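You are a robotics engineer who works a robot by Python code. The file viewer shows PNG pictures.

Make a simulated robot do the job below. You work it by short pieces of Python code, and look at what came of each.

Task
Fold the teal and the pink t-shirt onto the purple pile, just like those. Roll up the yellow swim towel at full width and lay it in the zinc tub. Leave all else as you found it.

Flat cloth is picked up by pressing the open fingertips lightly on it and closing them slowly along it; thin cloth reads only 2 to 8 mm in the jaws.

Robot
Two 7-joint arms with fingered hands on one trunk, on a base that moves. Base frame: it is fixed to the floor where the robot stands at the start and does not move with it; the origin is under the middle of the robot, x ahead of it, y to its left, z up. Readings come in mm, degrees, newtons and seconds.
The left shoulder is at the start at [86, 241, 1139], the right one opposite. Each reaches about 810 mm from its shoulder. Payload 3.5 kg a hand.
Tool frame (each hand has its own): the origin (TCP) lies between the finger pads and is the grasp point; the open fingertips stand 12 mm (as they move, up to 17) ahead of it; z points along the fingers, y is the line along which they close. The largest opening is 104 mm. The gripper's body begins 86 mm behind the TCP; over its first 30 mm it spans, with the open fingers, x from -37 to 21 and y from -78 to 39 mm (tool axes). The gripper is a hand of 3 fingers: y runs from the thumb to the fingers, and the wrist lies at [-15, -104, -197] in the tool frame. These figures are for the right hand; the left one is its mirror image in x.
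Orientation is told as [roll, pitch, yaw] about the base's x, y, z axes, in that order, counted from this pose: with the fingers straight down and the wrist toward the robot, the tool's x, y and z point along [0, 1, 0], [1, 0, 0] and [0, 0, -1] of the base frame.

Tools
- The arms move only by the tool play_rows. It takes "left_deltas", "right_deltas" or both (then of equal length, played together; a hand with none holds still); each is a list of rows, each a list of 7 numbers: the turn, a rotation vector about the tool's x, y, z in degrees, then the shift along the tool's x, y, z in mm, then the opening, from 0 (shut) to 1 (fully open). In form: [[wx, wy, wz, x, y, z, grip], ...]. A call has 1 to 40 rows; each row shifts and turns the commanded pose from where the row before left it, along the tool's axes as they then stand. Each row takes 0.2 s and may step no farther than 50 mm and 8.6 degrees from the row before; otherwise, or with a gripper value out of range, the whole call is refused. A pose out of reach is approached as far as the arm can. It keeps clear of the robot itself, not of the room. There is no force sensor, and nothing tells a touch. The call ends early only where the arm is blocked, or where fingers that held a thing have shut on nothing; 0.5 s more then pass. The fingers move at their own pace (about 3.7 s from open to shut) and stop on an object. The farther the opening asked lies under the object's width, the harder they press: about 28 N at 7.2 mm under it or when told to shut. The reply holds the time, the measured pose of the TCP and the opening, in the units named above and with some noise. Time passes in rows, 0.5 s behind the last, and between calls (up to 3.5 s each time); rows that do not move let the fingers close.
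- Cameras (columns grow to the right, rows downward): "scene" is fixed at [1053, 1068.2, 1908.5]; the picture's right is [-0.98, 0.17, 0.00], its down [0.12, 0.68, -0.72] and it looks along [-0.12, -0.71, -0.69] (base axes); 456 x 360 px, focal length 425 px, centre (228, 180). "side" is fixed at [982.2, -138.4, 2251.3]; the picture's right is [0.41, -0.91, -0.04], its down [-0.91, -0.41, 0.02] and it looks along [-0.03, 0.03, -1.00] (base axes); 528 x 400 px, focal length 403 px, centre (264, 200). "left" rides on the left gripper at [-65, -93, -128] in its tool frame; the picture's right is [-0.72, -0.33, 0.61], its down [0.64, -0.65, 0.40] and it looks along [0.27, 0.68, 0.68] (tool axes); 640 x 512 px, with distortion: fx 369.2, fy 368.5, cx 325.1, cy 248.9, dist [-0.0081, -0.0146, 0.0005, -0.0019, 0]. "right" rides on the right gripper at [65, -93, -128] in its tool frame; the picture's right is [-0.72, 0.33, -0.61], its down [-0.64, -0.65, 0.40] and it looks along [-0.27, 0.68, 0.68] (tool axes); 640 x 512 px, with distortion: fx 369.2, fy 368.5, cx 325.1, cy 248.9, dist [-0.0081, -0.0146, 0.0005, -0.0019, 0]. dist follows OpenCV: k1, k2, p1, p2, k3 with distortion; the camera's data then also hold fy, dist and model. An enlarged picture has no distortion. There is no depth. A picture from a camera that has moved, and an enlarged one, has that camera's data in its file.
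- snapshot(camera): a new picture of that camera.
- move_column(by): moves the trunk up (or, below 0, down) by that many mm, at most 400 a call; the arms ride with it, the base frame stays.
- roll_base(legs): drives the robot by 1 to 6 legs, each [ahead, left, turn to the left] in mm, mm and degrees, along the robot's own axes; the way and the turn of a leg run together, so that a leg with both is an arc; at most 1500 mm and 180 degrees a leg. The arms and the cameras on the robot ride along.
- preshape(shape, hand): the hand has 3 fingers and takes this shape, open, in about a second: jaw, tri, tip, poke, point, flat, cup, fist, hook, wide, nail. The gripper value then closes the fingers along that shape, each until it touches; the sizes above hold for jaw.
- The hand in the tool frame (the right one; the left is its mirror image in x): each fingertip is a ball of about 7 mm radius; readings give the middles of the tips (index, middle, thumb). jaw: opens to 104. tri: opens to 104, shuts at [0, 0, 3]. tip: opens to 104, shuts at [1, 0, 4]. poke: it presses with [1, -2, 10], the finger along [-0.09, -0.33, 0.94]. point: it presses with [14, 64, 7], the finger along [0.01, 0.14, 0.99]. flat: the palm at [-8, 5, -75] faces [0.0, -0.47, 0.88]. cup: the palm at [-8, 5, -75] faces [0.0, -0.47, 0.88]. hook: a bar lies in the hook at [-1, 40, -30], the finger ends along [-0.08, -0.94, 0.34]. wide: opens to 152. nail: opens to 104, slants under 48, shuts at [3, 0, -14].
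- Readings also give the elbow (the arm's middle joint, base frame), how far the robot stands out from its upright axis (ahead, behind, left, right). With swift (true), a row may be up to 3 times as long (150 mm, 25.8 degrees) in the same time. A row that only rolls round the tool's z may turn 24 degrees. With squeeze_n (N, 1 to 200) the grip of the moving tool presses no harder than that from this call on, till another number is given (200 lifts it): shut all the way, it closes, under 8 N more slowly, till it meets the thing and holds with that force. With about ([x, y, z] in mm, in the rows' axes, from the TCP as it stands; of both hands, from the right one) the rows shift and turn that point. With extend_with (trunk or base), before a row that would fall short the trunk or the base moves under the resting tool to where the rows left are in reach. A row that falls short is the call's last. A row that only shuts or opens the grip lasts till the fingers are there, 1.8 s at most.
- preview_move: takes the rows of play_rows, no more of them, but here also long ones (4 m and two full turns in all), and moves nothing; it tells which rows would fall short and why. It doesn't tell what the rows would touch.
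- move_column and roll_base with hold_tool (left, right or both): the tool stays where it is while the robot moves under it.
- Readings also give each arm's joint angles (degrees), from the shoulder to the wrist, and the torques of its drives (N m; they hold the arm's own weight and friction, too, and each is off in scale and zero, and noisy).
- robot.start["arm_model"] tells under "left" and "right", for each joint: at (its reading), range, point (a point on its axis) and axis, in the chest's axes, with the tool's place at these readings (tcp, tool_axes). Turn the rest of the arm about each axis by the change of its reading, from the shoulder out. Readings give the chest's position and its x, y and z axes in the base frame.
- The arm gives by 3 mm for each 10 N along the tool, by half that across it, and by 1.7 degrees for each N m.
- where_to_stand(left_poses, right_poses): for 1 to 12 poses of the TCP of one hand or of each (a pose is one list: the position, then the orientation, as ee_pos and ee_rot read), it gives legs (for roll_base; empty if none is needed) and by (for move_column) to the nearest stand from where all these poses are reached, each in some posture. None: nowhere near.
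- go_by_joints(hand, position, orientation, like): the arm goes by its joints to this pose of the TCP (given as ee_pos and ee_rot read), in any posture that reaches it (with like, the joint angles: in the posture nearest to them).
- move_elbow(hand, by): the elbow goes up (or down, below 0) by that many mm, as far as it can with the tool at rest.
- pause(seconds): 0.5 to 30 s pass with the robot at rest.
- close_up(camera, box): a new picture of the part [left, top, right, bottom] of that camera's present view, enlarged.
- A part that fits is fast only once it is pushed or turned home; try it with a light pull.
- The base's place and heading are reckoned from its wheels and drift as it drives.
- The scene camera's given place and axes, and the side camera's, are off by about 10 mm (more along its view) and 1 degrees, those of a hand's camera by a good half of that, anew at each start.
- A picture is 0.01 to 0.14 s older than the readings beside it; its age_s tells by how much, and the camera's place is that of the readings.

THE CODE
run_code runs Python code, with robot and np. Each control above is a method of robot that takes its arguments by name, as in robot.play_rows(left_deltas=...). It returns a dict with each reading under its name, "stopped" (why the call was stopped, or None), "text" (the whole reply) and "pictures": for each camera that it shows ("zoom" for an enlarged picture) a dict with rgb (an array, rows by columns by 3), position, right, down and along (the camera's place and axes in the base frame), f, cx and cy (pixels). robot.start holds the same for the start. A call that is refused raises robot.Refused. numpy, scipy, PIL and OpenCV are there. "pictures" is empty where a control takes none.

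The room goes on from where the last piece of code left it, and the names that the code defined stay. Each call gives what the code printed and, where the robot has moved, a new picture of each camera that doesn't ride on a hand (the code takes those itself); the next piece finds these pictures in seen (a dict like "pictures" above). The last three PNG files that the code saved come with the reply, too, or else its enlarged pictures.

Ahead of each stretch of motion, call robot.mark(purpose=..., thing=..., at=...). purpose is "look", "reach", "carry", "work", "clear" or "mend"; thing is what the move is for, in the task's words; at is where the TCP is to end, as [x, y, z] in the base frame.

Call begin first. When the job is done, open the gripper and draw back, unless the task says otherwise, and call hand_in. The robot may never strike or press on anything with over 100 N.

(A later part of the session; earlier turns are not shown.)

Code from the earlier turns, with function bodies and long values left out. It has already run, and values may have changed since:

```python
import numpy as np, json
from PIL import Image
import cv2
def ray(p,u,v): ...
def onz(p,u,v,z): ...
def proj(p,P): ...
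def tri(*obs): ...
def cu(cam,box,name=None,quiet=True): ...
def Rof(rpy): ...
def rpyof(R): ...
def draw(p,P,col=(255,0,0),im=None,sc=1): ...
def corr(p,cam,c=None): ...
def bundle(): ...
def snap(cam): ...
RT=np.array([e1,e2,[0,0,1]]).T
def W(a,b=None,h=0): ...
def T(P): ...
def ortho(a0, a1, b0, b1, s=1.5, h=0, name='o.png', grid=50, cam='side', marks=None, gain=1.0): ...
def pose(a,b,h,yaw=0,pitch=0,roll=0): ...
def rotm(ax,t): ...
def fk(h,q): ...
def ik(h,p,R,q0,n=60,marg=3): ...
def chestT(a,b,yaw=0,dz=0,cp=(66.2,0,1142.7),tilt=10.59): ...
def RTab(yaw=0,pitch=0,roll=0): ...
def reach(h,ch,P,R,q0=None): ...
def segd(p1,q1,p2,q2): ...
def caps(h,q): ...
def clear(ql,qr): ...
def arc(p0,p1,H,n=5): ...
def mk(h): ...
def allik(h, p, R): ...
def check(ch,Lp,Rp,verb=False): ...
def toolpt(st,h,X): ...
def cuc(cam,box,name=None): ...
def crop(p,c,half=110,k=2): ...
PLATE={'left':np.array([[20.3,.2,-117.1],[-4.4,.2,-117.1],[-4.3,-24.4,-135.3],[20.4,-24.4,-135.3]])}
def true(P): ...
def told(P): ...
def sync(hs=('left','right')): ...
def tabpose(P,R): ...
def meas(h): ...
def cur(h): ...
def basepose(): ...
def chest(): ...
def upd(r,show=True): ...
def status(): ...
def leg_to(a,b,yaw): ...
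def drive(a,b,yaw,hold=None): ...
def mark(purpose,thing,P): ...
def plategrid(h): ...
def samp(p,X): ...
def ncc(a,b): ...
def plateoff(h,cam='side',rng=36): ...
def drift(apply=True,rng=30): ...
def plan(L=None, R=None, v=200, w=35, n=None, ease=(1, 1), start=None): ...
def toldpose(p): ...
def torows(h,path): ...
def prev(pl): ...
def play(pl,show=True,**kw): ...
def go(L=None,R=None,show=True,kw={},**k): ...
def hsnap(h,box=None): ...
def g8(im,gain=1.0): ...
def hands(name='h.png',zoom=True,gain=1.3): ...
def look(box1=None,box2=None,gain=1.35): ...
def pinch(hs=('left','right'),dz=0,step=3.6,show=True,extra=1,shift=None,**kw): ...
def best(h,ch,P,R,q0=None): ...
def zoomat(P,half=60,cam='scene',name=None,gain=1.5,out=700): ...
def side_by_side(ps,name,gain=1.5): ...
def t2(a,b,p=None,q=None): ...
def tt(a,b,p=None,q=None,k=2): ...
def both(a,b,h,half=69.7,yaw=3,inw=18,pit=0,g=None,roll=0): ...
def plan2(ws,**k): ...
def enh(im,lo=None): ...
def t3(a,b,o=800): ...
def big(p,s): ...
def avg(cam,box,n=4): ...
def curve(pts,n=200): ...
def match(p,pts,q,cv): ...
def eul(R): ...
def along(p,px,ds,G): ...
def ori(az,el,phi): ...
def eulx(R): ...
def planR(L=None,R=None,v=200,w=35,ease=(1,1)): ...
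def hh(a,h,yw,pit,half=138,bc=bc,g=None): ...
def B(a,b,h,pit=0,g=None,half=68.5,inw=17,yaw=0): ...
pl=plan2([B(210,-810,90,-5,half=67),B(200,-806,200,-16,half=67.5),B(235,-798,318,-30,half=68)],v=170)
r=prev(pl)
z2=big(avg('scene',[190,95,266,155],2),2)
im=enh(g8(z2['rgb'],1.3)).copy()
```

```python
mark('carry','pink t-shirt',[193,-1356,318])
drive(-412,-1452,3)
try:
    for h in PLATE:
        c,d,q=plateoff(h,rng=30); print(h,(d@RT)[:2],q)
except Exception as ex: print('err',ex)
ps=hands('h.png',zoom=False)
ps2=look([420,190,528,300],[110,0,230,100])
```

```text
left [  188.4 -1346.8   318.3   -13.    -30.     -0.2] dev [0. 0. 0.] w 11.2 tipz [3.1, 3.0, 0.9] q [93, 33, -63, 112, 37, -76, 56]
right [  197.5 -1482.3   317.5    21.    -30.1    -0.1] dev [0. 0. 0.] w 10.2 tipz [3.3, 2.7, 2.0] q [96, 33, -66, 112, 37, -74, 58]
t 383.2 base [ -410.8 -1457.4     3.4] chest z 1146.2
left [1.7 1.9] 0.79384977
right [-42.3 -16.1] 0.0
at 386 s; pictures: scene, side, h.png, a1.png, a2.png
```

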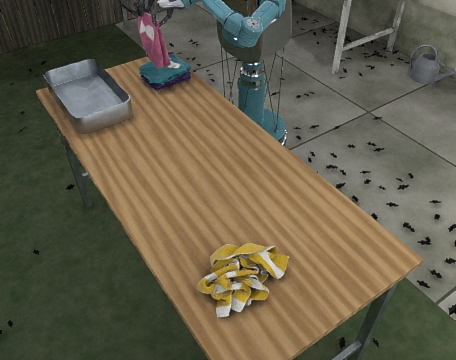

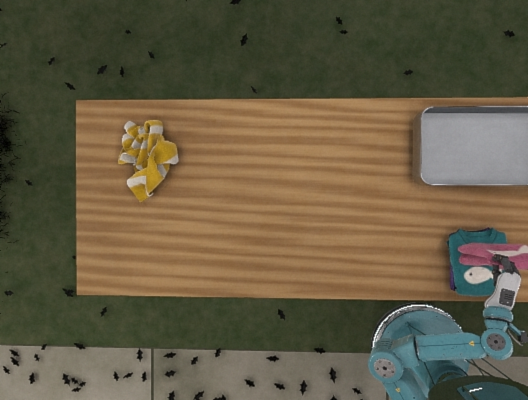

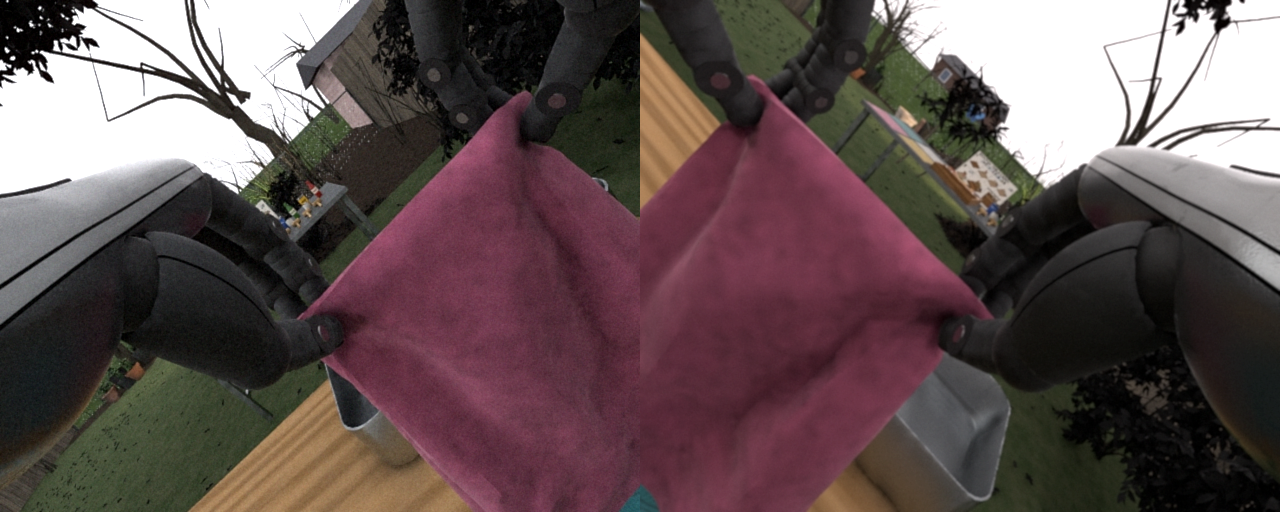

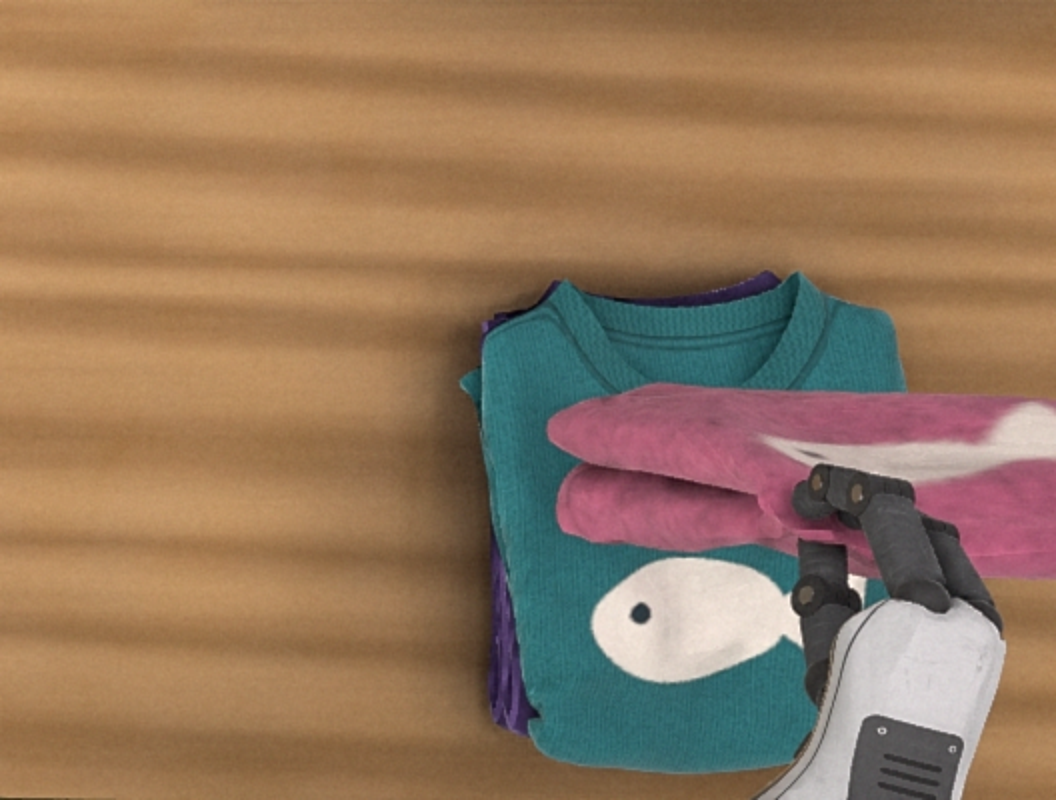

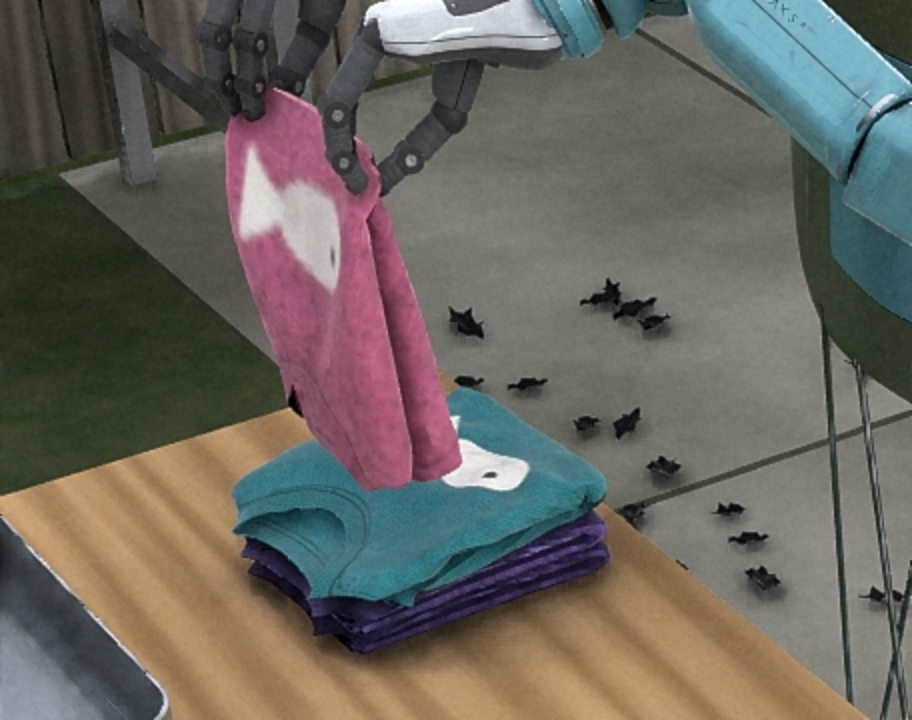

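```python
drift(rng=25)
z1=big(ps2['side'],2); z2=big(ps2['scene'],2)
for a,b in (((562,520),(460,466)),((550,432),(400,487)),((550,432),(375,490)),((650,385),(350,472)),((565,280),(312,598)),((483,335),(385,597)),((800,272),(236,535)),((893,320),(233,492))):
    X,r_=tri((z1,*a),(z2,*b)); print(a,b,T(X).round(),r_)
print(cur('left'),cur('right'))
```

```text
left offset (a,b) [1.8 1.6] ncc 0.80
right offset (a,b) [-35.7 -13.6] ncc 0.00
turn 0.00 base [ -409.  -1455.8     3.4]
(562, 520) (460, 466) [  160. -1334.   125.] [0.8, 0.8]
(550, 432) (400, 487) [  203. -1329.   125.] [2.5, 2.5]
(550, 432) (375, 490) [  209. -1334.   124.] [10.4, 10.4]
(650, 385) (350, 472) [  221. -1373.   122.] [1.0, 1.0]
(565, 280) (312, 598) [  261. -1368.    45.] [0.6, 0.6]
(483, 335) (385, 597) [  233. -1324.    58.] [4.2, 4.2]
(800, 272) (236, 535) [  265. -1478.    42.] [1.3, 1.3]
(893, 320) (233, 492) [  245. -1518.    49.] [0.5, 0.5]
[  190.3 -1345.2   318.3   -13.    -30.     -0.2] [  199.3 -1480.7   317.5    21.    -30.1    -0.1]
at 386 s; pictures: 964_zoom.png, 965_zoom.png
```

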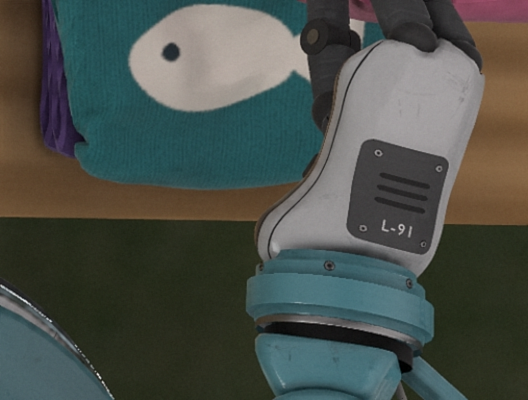

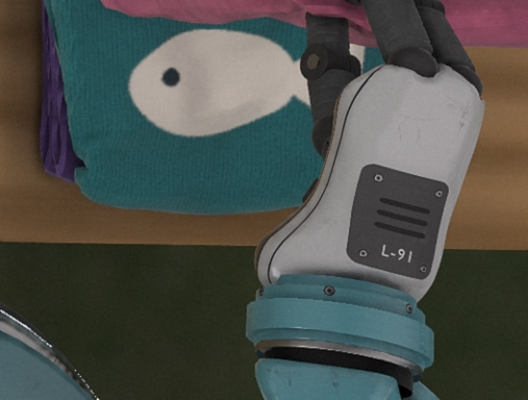

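```python
def P3(a,b,h,pit=-34,g=None,half=68): return B(a,b,h,pit,g,half=half,yaw=3.5)
wsA=[P3(283,-1418,304),P3(303,-1417,258),P3(281,-1418,238),P3(215,-1422,226)]
wsB=[P3(140,-1426,193),P3(86,-1429,147),P3(60,-1431,104)]
r=prev(plan2(wsA+wsB,v=120)); pl=plan2(wsA,v=110)
if 'every row' in r['text']:
    mark('carry','pink t-shirt',[60,-1363,104]); play(pl,squeeze_n=10)
    ps2=look([430,195,528,300],[120,15,220,100])
```

```text
rows 21 every row is in reach
left fingertips at the last pose, as now bent (base frame): [[946.0, -806.0, 909.0], [943.0, -790.0, 909.0], [930.0, -805.0, 900.0]]
right fingertips at the last pose, as now bent (base frame): [[1004.0, -909.0, 908.0], [1017.0, -920.0, 909.0], [997.0, -925.0, 899.0]]
left [  210.4 -1354.5   226.2   -13.5   -34.      0. ] dev [-0.4 -0.4  0.2] w 11.2 tipz [3.1, 3.0, 0.9] q [79, 33, -66, 112, 18, -66, 61]
right [  218.5 -1489.7   225.8    20.6   -33.9    -0.1] dev [-0.6  0.1 -0.2] w 10.2 tipz [3.3, 2.7, 2.0] q [81, 36, -68, 112, 19, -64, 62]
t 389.3 base [ -409.  -1456.1     3.4] chest z 1146.1
at 390 s; pictures: scene, side, a1.png, a2.png
```

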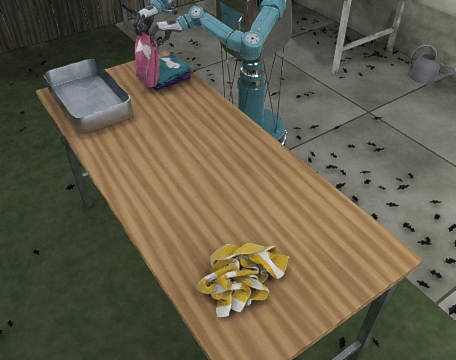

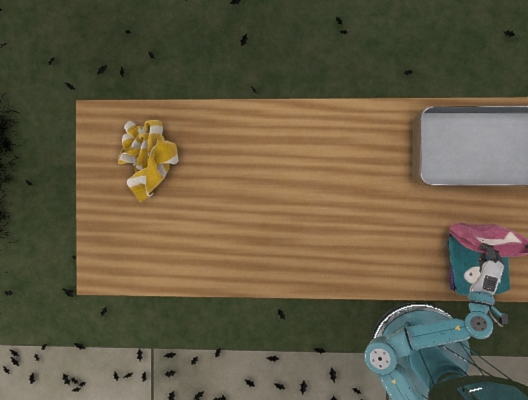

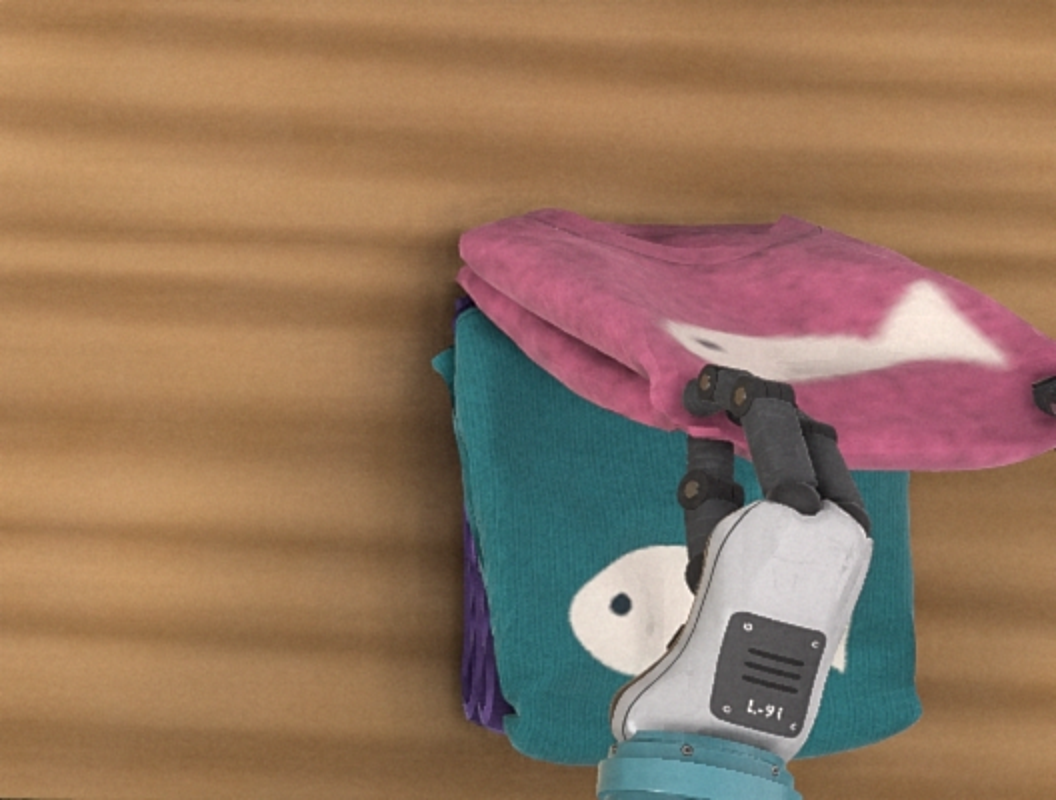

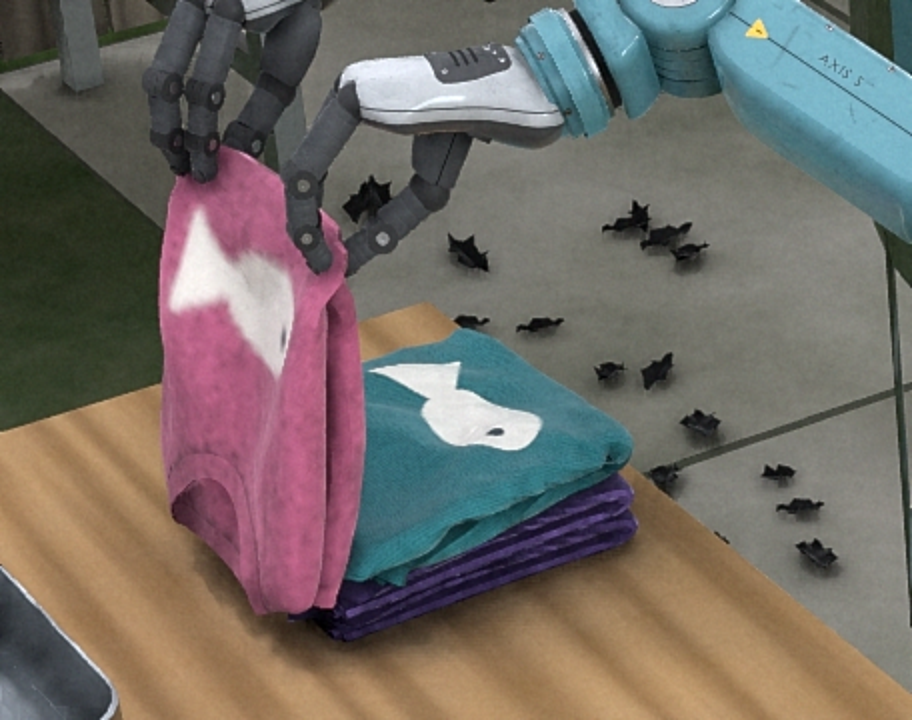

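```python
play(plan2(wsB,v=110),squeeze_n=10)
ps2=look([430,215,528,310],[125,25,215,100])
raw=ortho(0,320,-1580,-1280,s=2.4,h=85,name='o.png',gain=1.4)
```

```text
left [   55.4 -1363.2   104.1   -13.5   -34.      0. ] dev [-0.5 -0.1  0.1] w 11.1 tipz [3.1, 3.0, 0.9] q [57, 40, -79, 138, -14, -79, 74]
right [   63.7 -1498.4   103.5    20.6   -34.     -0.1] dev [-0.4  0.5 -0.5] w 9.9 tipz [3.3, 3.2, 2.0] q [58, 42, -81, 138, -14, -78, 76]
t 392.8 base [ -409.  -1456.1     3.4] chest z 1146.2
at 394 s; pictures: scene, side, a1.png, a2.png, o.png
```

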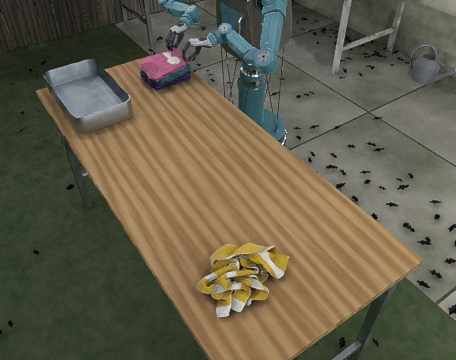

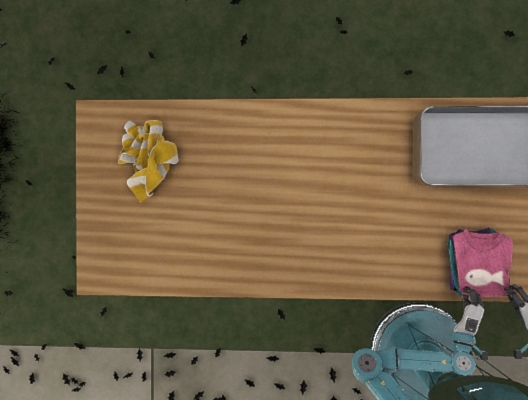

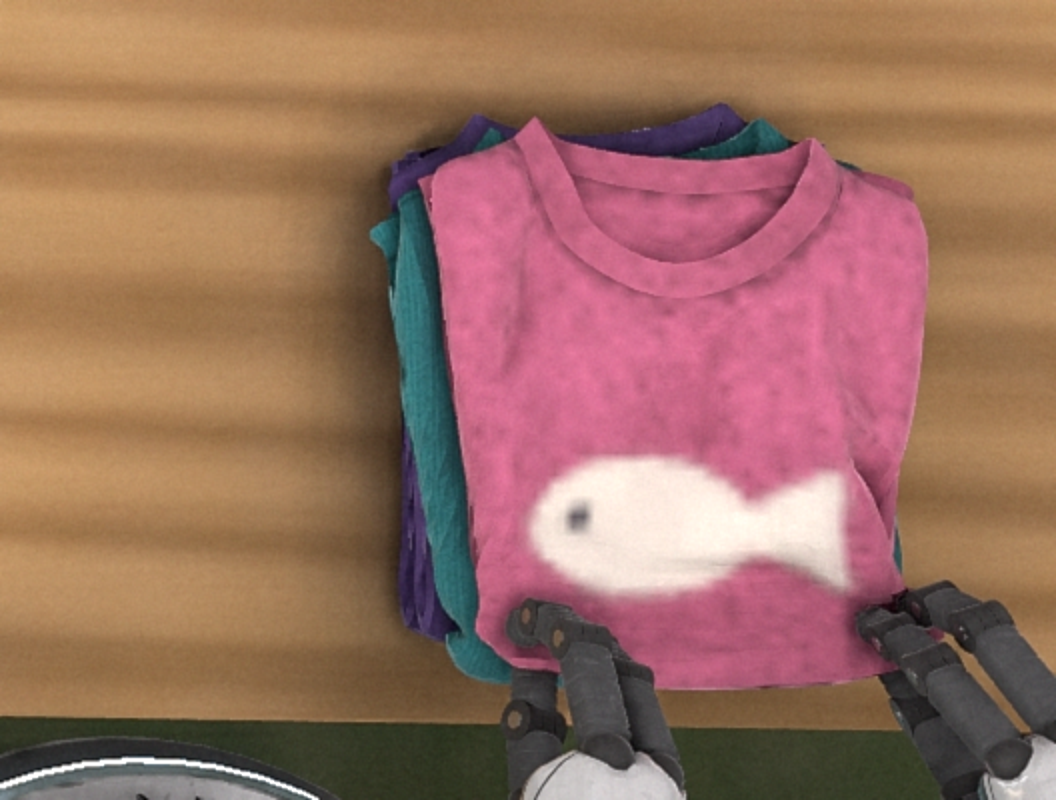

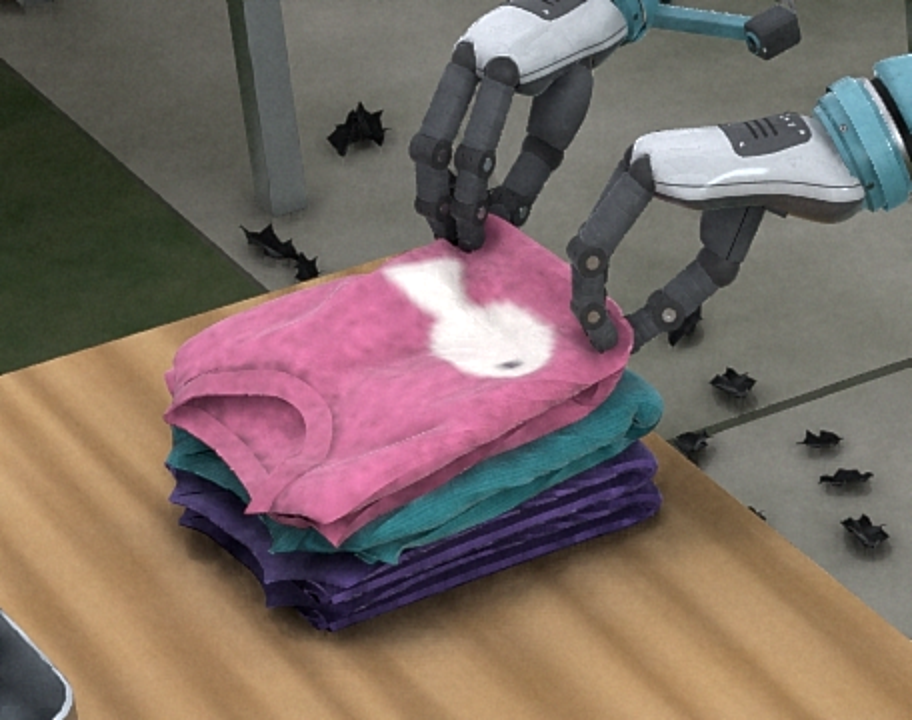

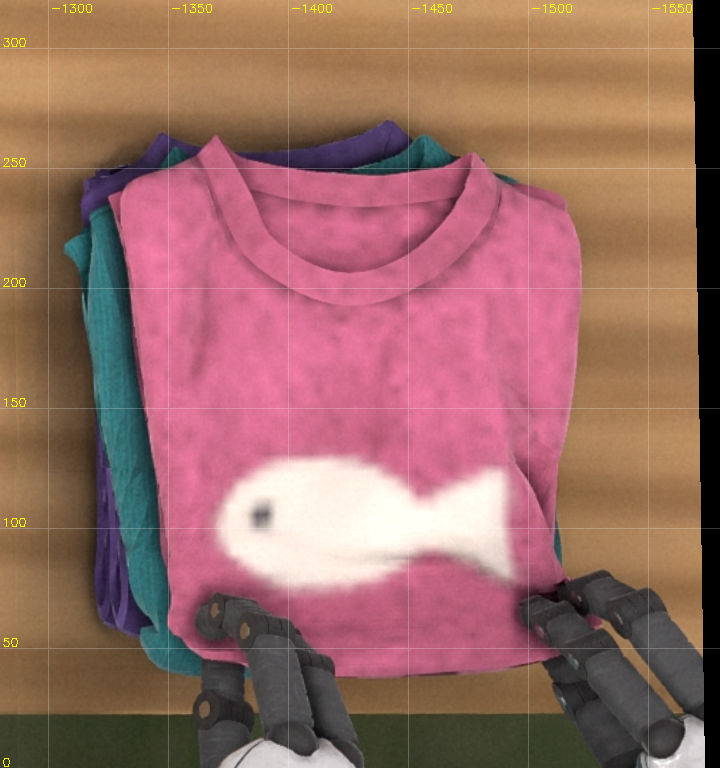

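```python
ws=[P3(63,-1430,91,-34,0),P3(62,-1430,92,-34,.2),P3(38,-1431,122,-34,.28,half=72),P3(45,-1430,200,-26,.3,half=95)]
pl=plan2(ws,v=120); r=prev(pl)
if 'every row' in r['text']:
    mark('clear','pink t-shirt',[40,-1335,200]); play(pl,squeeze_n=10)
    z1=big(avg('side',[435,220,523,305],3),1.8); z2=big(avg('scene',[128,38,204,98],3),2)
    side_by_side([z1,z2],'a1.png',1.4); print(z1['rgb'].shape)
    ps=hands('h.png',zoom=False)
```

```text
rows 12 left hand would fall short: row 8, 9, 10, 11, 12 (row 8: joint 4 at its end (1 is at the shoulder); short by 11.0 mm and 0.0 degrees; the last pose is in reach with the trunk moved by 50.0 mm; with extend_with the robot looks for a place from which the rows are in reach)
right hand would fall short: row 8, 9, 10, 11, 12 (row 8: joint 4 at its end (1 is at the shoulder); short by 16.0 mm and 0.0 degrees; the last pose is in reach with the trunk moved by 50.0 mm; with extend_with the robot looks for a place from which the rows are in reach)
left fingertips at the last pose, as now bent (base frame): [[919.0, -788.0, 1003.0], [916.0, -773.0, 1003.0], [902.0, -788.0, 997.0]]
right fingertips at the last pose, as now bent (base frame): [[1004.0, -938.0, 1003.0], [1016.0, -949.0, 1003.0], [996.0, -954.0, 995.0]]
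at 394 s; pictures: scene, side
```

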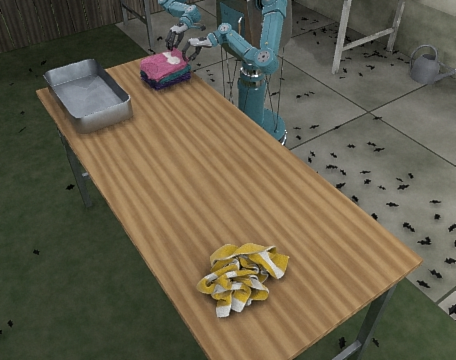

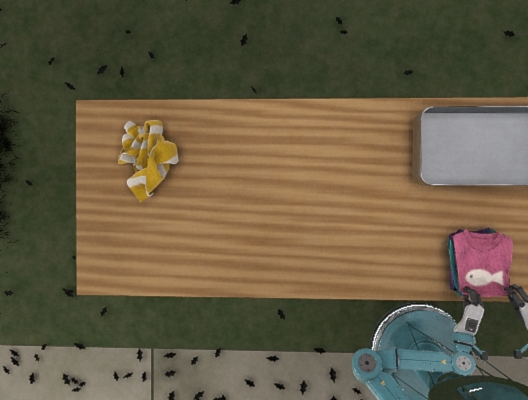

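```python
ws=[P3(63,-1430,91,-34,0),P3(62,-1430,92,-33,.2),P3(43,-1431,120,-23,.28,half=72),P3(50,-1430,200,-12,.3,half=100)]
pl=plan2(ws,v=120); r=prev(pl)
if 'every row' in r['text']:
    mark('clear','pink t-shirt',[44,-1330,200]); play(pl,squeeze_n=10)
    z1=big(avg('side',[435,220,523,305],3),1.8); z2=big(avg('scene',[128,38,204,98],3),2)
    side_by_side([z1,z2],'a1.png',1.4); print(z1['rgb'].shape)
    ps=hands('h.png',zoom=False)
```

```text
rows 12 every row is in reach
left fingertips at the last pose, as now bent (base frame): [[921.0, -782.0, 1000.0], [918.0, -766.0, 1000.0], [903.0, -782.0, 998.0]]
right fingertips at the last pose, as now bent (base frame): [[1011.0, -940.0, 1000.0], [1023.0, -951.0, 1000.0], [1002.0, -957.0, 997.0]]
left [   43.2 -1330.3   199.9   -13.5   -12.2    -0. ] dev [-0.7 -0.1 -0.1] w 30.0 tipz [3.9, 4.4, 2.6] q [77, 38, -58, 138, 41, -98, 64]
right [   55.6 -1529.5   200.4    20.5   -12.3    -0. ] dev [-0.5  0.3  0.4] w 30.9 tipz [3.6, 3.9, 2.4] q [79, 41, -60, 139, 43, -95, 65]
t 396.8 base [ -409.  -1456.1     3.4] chest z 1146.2
(720, 950, 3)
at 397 s; pictures: scene, side, a1.png, h.png
```

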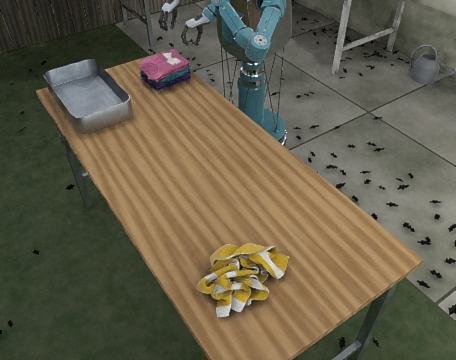

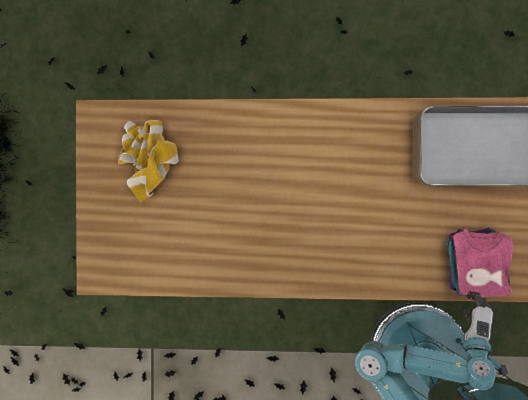

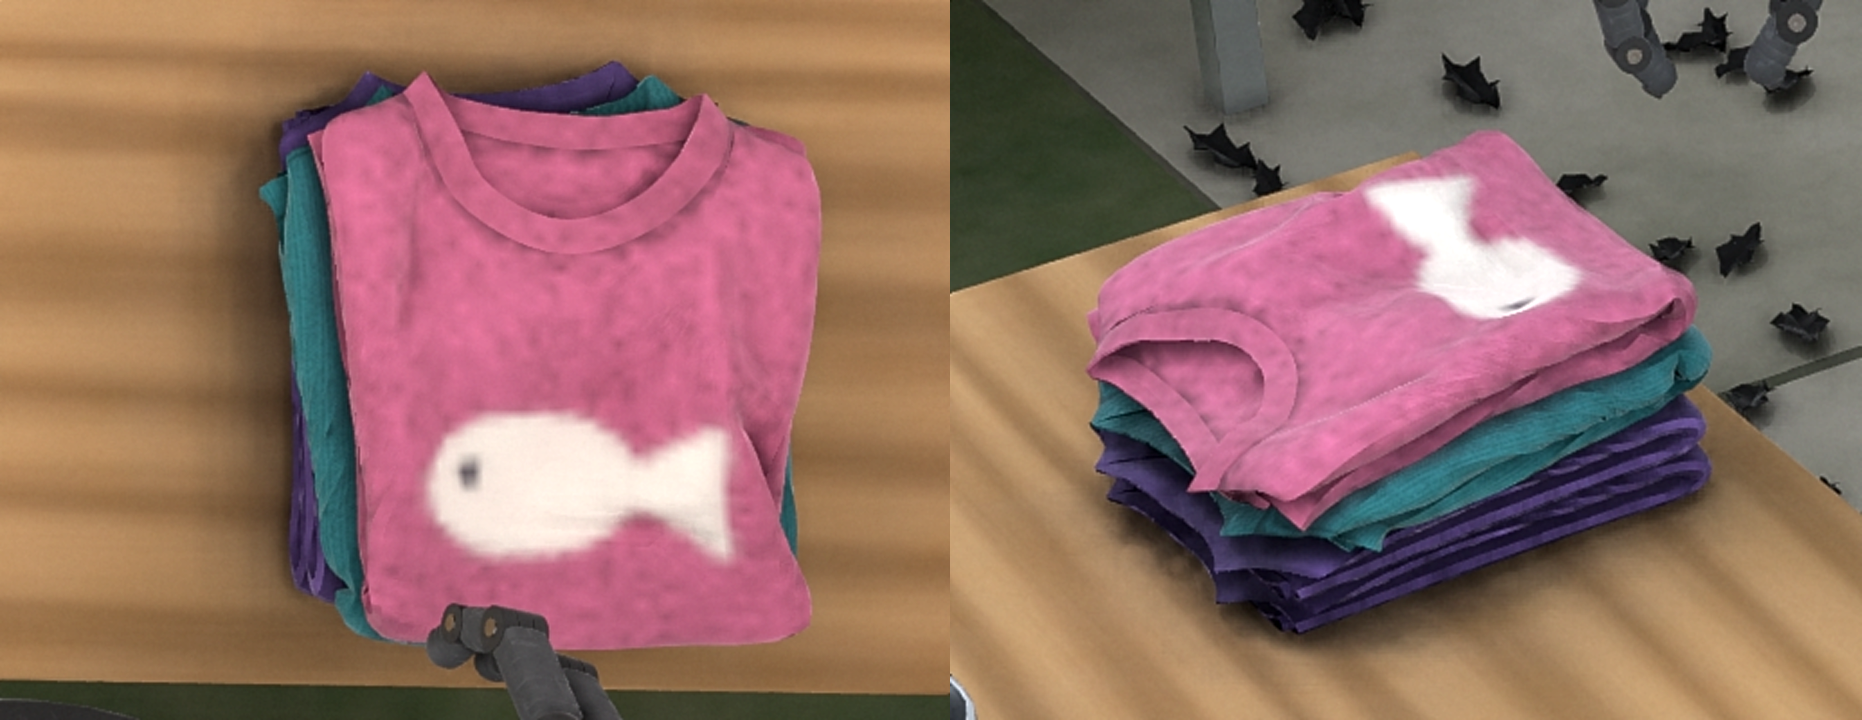

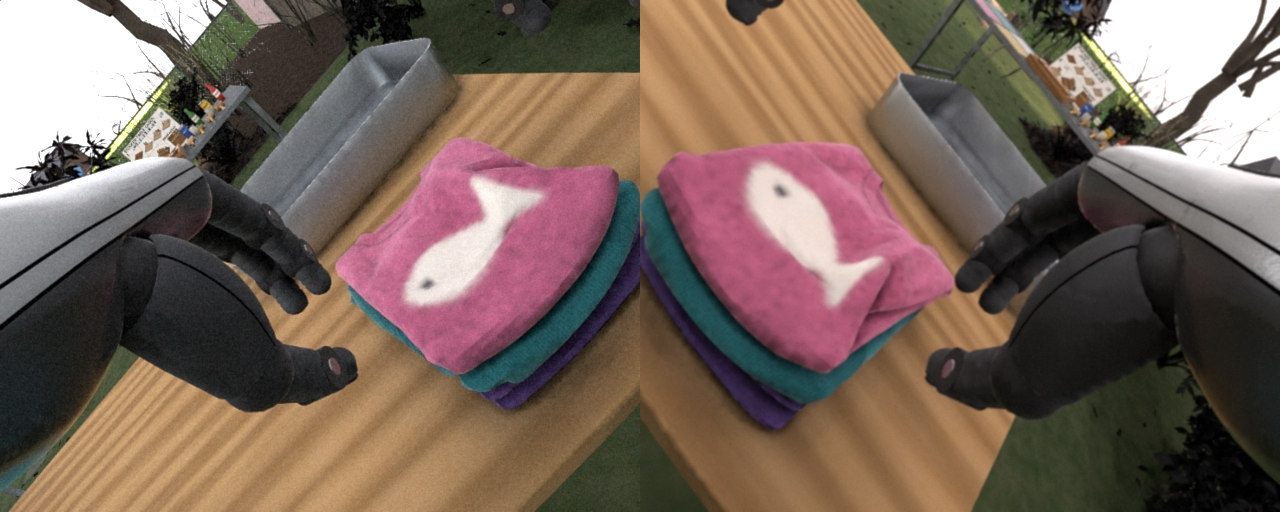

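```python
o=950
for n,a,b in (('eye',(468,472),(1520,305)),('tail far',(727,430),(1365,185)),('tail near',(733,562),(1473,177)),('neck L',(423,72),(1192,488)),('neck R',(706,94),(1087,372)),('neck low',(570,252),(1283,345)),('hem L',(308,135),(1302,528)),('teal neck L',(383,86),(1224,535)),('purple neck L',(368,72),(1213,572)),('near R',(805,625),(1490,132)),('near L',(375,625),(1690,280))):
    X,r_=tri((z1,*a),(z2,b[0]-o,b[1])); print(n,T(X).round(),r_)
l1=big(avg('left',[330,120,640,420],2),1.5); r1=big(avg('right',[0,130,330,440],2),1.5)
side_by_side([l1,r1],'a1.png',1.4)
```

```text
eye [  109. -1385.    92.] [0.3, 0.3]
tail far [  131. -1471.   114.] [0.4, 0.4]
tail near [   76. -1484.    96.] [0.5, 0.5]
neck L [  263. -1377.    65.] [0.4, 0.4]
neck R [  255. -1489.    62.] [0.3, 0.3]
neck low [  195. -1427.    83.] [0.0, 0.0]
hem L [  237. -1335.    59.] [0.2, 0.2]
teal neck L [  256. -1371.    45.] [0.5, 0.5]
purple neck L [  261. -1372.    29.] [0.7, 0.7]
near R [   53. -1511.    99.] [0.1, 0.1]
near L [   51. -1345.   103.] [0.3, 0.3]
at 397 s; pictures: a1.png
```

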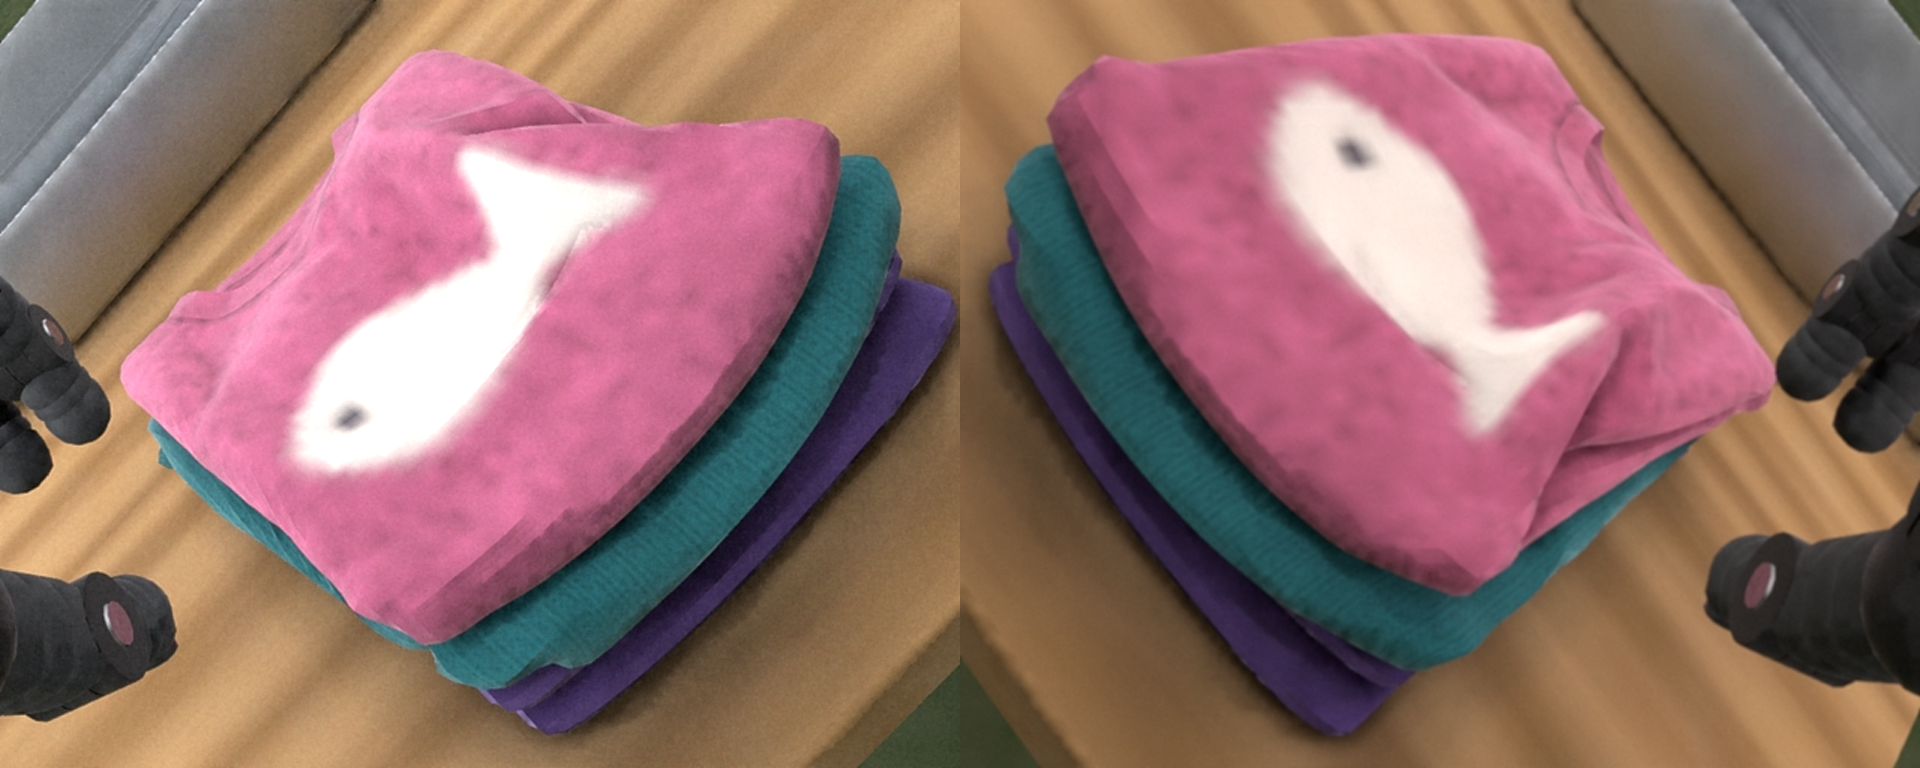

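```python
Lw=[[112,-1356,140,-24,0,0,.42],[112,-1356,93,-24,0,0,.42],[112,-1356,93,-24,0,0,.42],[105,-1345,170,-22,-5,0,.42]]
Rw=[[118,-1474,145,28,0,0,.46],[118,-1474,97,28,0,0,.46],[120,-1512,95,28,0,0,.46],[110,-1535,170,24,-5,0,.42]]
print(check(chest(),[np.array(x[:6],float) for x in Lw],[np.array(x[:6],float) for x in Rw],True))
pl=plan(L=Lw,R=Rw,v=90); r=prev(pl)
```

```text
[ 72.  28. -56. 111.  47. -88.  38.] 27 0 [ 72.  24. -56. 111.  44. -92.  42.] 23 0 clr 33
[ 70.  31. -63. 111.  44. -80.  41.] 35 0 [ 70.  27. -63. 110.  41. -84.  45.] 31 0 clr 33
[ 70.  31. -63. 111.  44. -80.  41.] 35 0 [ 70.  34. -63. 113.  44. -80.  43.] 35 0 clr 71
[ 73.  32. -54. 118.  46. -88.  43.] 27 0 [ 72.  37. -53. 122.  46. -90.  47.] 25 0 clr 102
(0, 23, 33, 109, 122)
rows 17 every row is in reach
left fingertips at the last pose, as now bent (base frame): [[993.0, -770.0, 969.0], [993.0, -753.0, 969.0], [948.0, -767.0, 966.0]]
right fingertips at the last pose, as now bent (base frame): [[1069.0, -912.0, 969.0], [1082.0, -923.0, 969.0], [1045.0, -952.0, 966.0]]
at 397 s; pictures: scene, side
```

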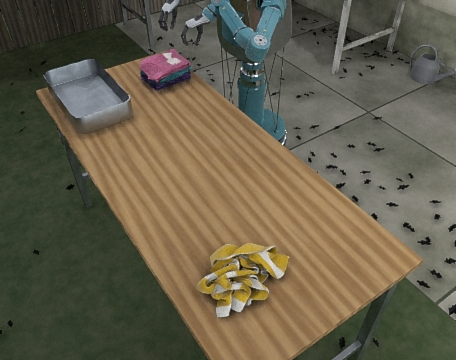

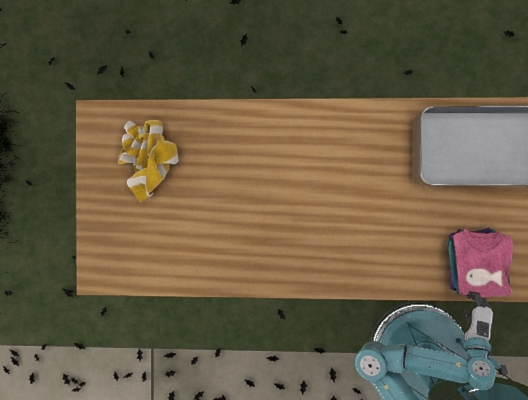

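```python
Lw=[[112,-1358,140,-24,0,0,.42],[112,-1358,88,-24,0,0,.42],[112,-1358,88,-24,0,0,.42]]
Rw=[[118,-1476,148,28,0,0,.46],[118,-1480,97,28,0,0,.46],[119,-1495,93,28,0,0,.46]]
mark('work','pink t-shirt: smooth it on the pile',[119,-1495,93]); go(L=Lw,R=Rw,v=100)
z1=big(avg('side',[435,220,523,305],2),1.8); z2=big(avg('scene',[128,38,204,98],2),2)
side_by_side([z1,z2],'a1.png',1.4); ps=hands('h.png',zoom=False)
```

```text
left [  111.4 -1357.9    88.1   -24.      0.     -0.2] dev [-0.6  0.1  0.1] w 42.7 tipz [4.4, 3.1, 3.3] q [72, 31, -66, 110, 44, -78, 43]
right [  118.2 -1494.5    92.9    28.1    -0.1    -0.1] dev [-0.8  0.5 -0.1] w 46.8 tipz [3.6, 4.5, 2.9] q [74, 33, -69, 112, 44, -78, 48]
t 399.8 base [ -409.  -1456.1     3.4] chest z 1146.2
at 401 s; pictures: scene, side, a1.png, h.png
```

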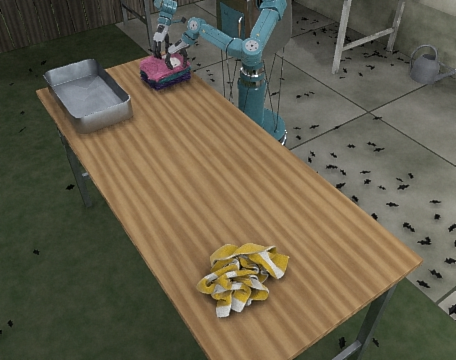

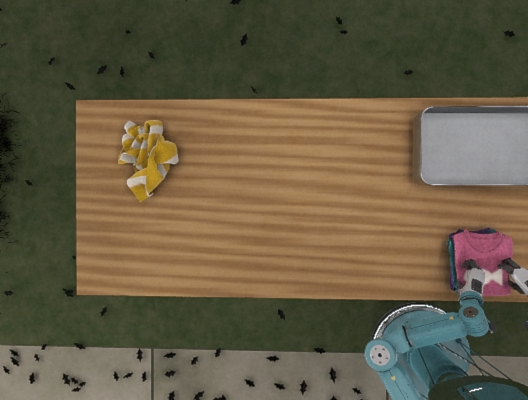

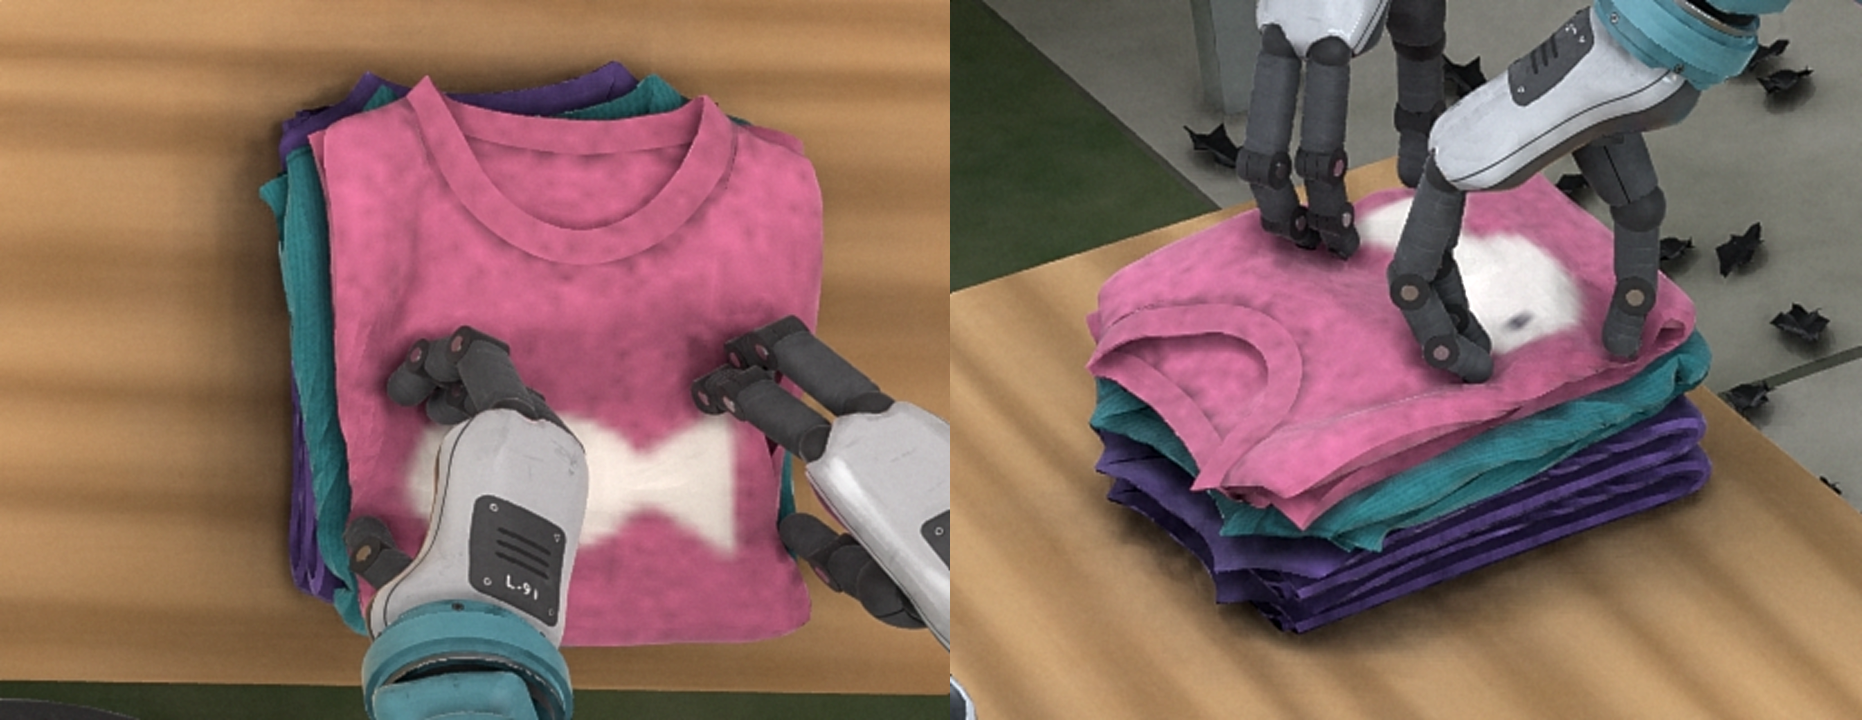

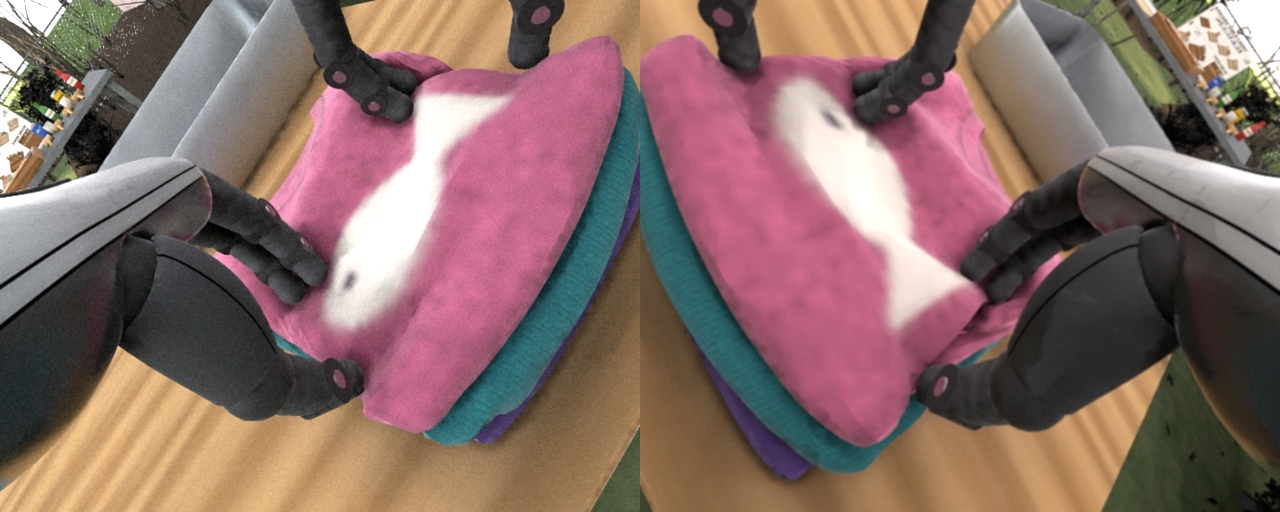

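```python
mark('clear','pink t-shirt',[70,-1290,210])
go(L=[[110,-1354,130,-24,0,0,.42],[70,-1290,210,-12,-8,0,.42]],R=[[118,-1500,135,28,0,0,.46],[88,-1570,210,18,-8,0,.42]],v=170)
z1=big(avg('side',[435,220,523,305],3),1.8); z2=big(avg('scene',[128,38,204,98],3),2)
side_by_side([z1,z2],'a1.png',1.4); ps=hands('h.png',zoom=False)
```

```text
left [   69.2 -1290.    209.7   -12.1    -8.2    -0.1] dev [-0.8 -0.  -0.3] w 42.7 tipz [4.4, 3.1, 3.3] q [79, 44, -55, 131, 50, -93, 57]
right [   87.2 -1570.2   209.5    17.9    -8.2    -0. ] dev [-0.8 -0.2 -0.5] w 43.4 tipz [4.9, 3.8, 2.8] q [81, 47, -58, 132, 51, -91, 59]
t 403.0 base [ -409.  -1456.1     3.4] chest z 1147.0
at 403 s; pictures: scene, side, a1.png, h.png
```

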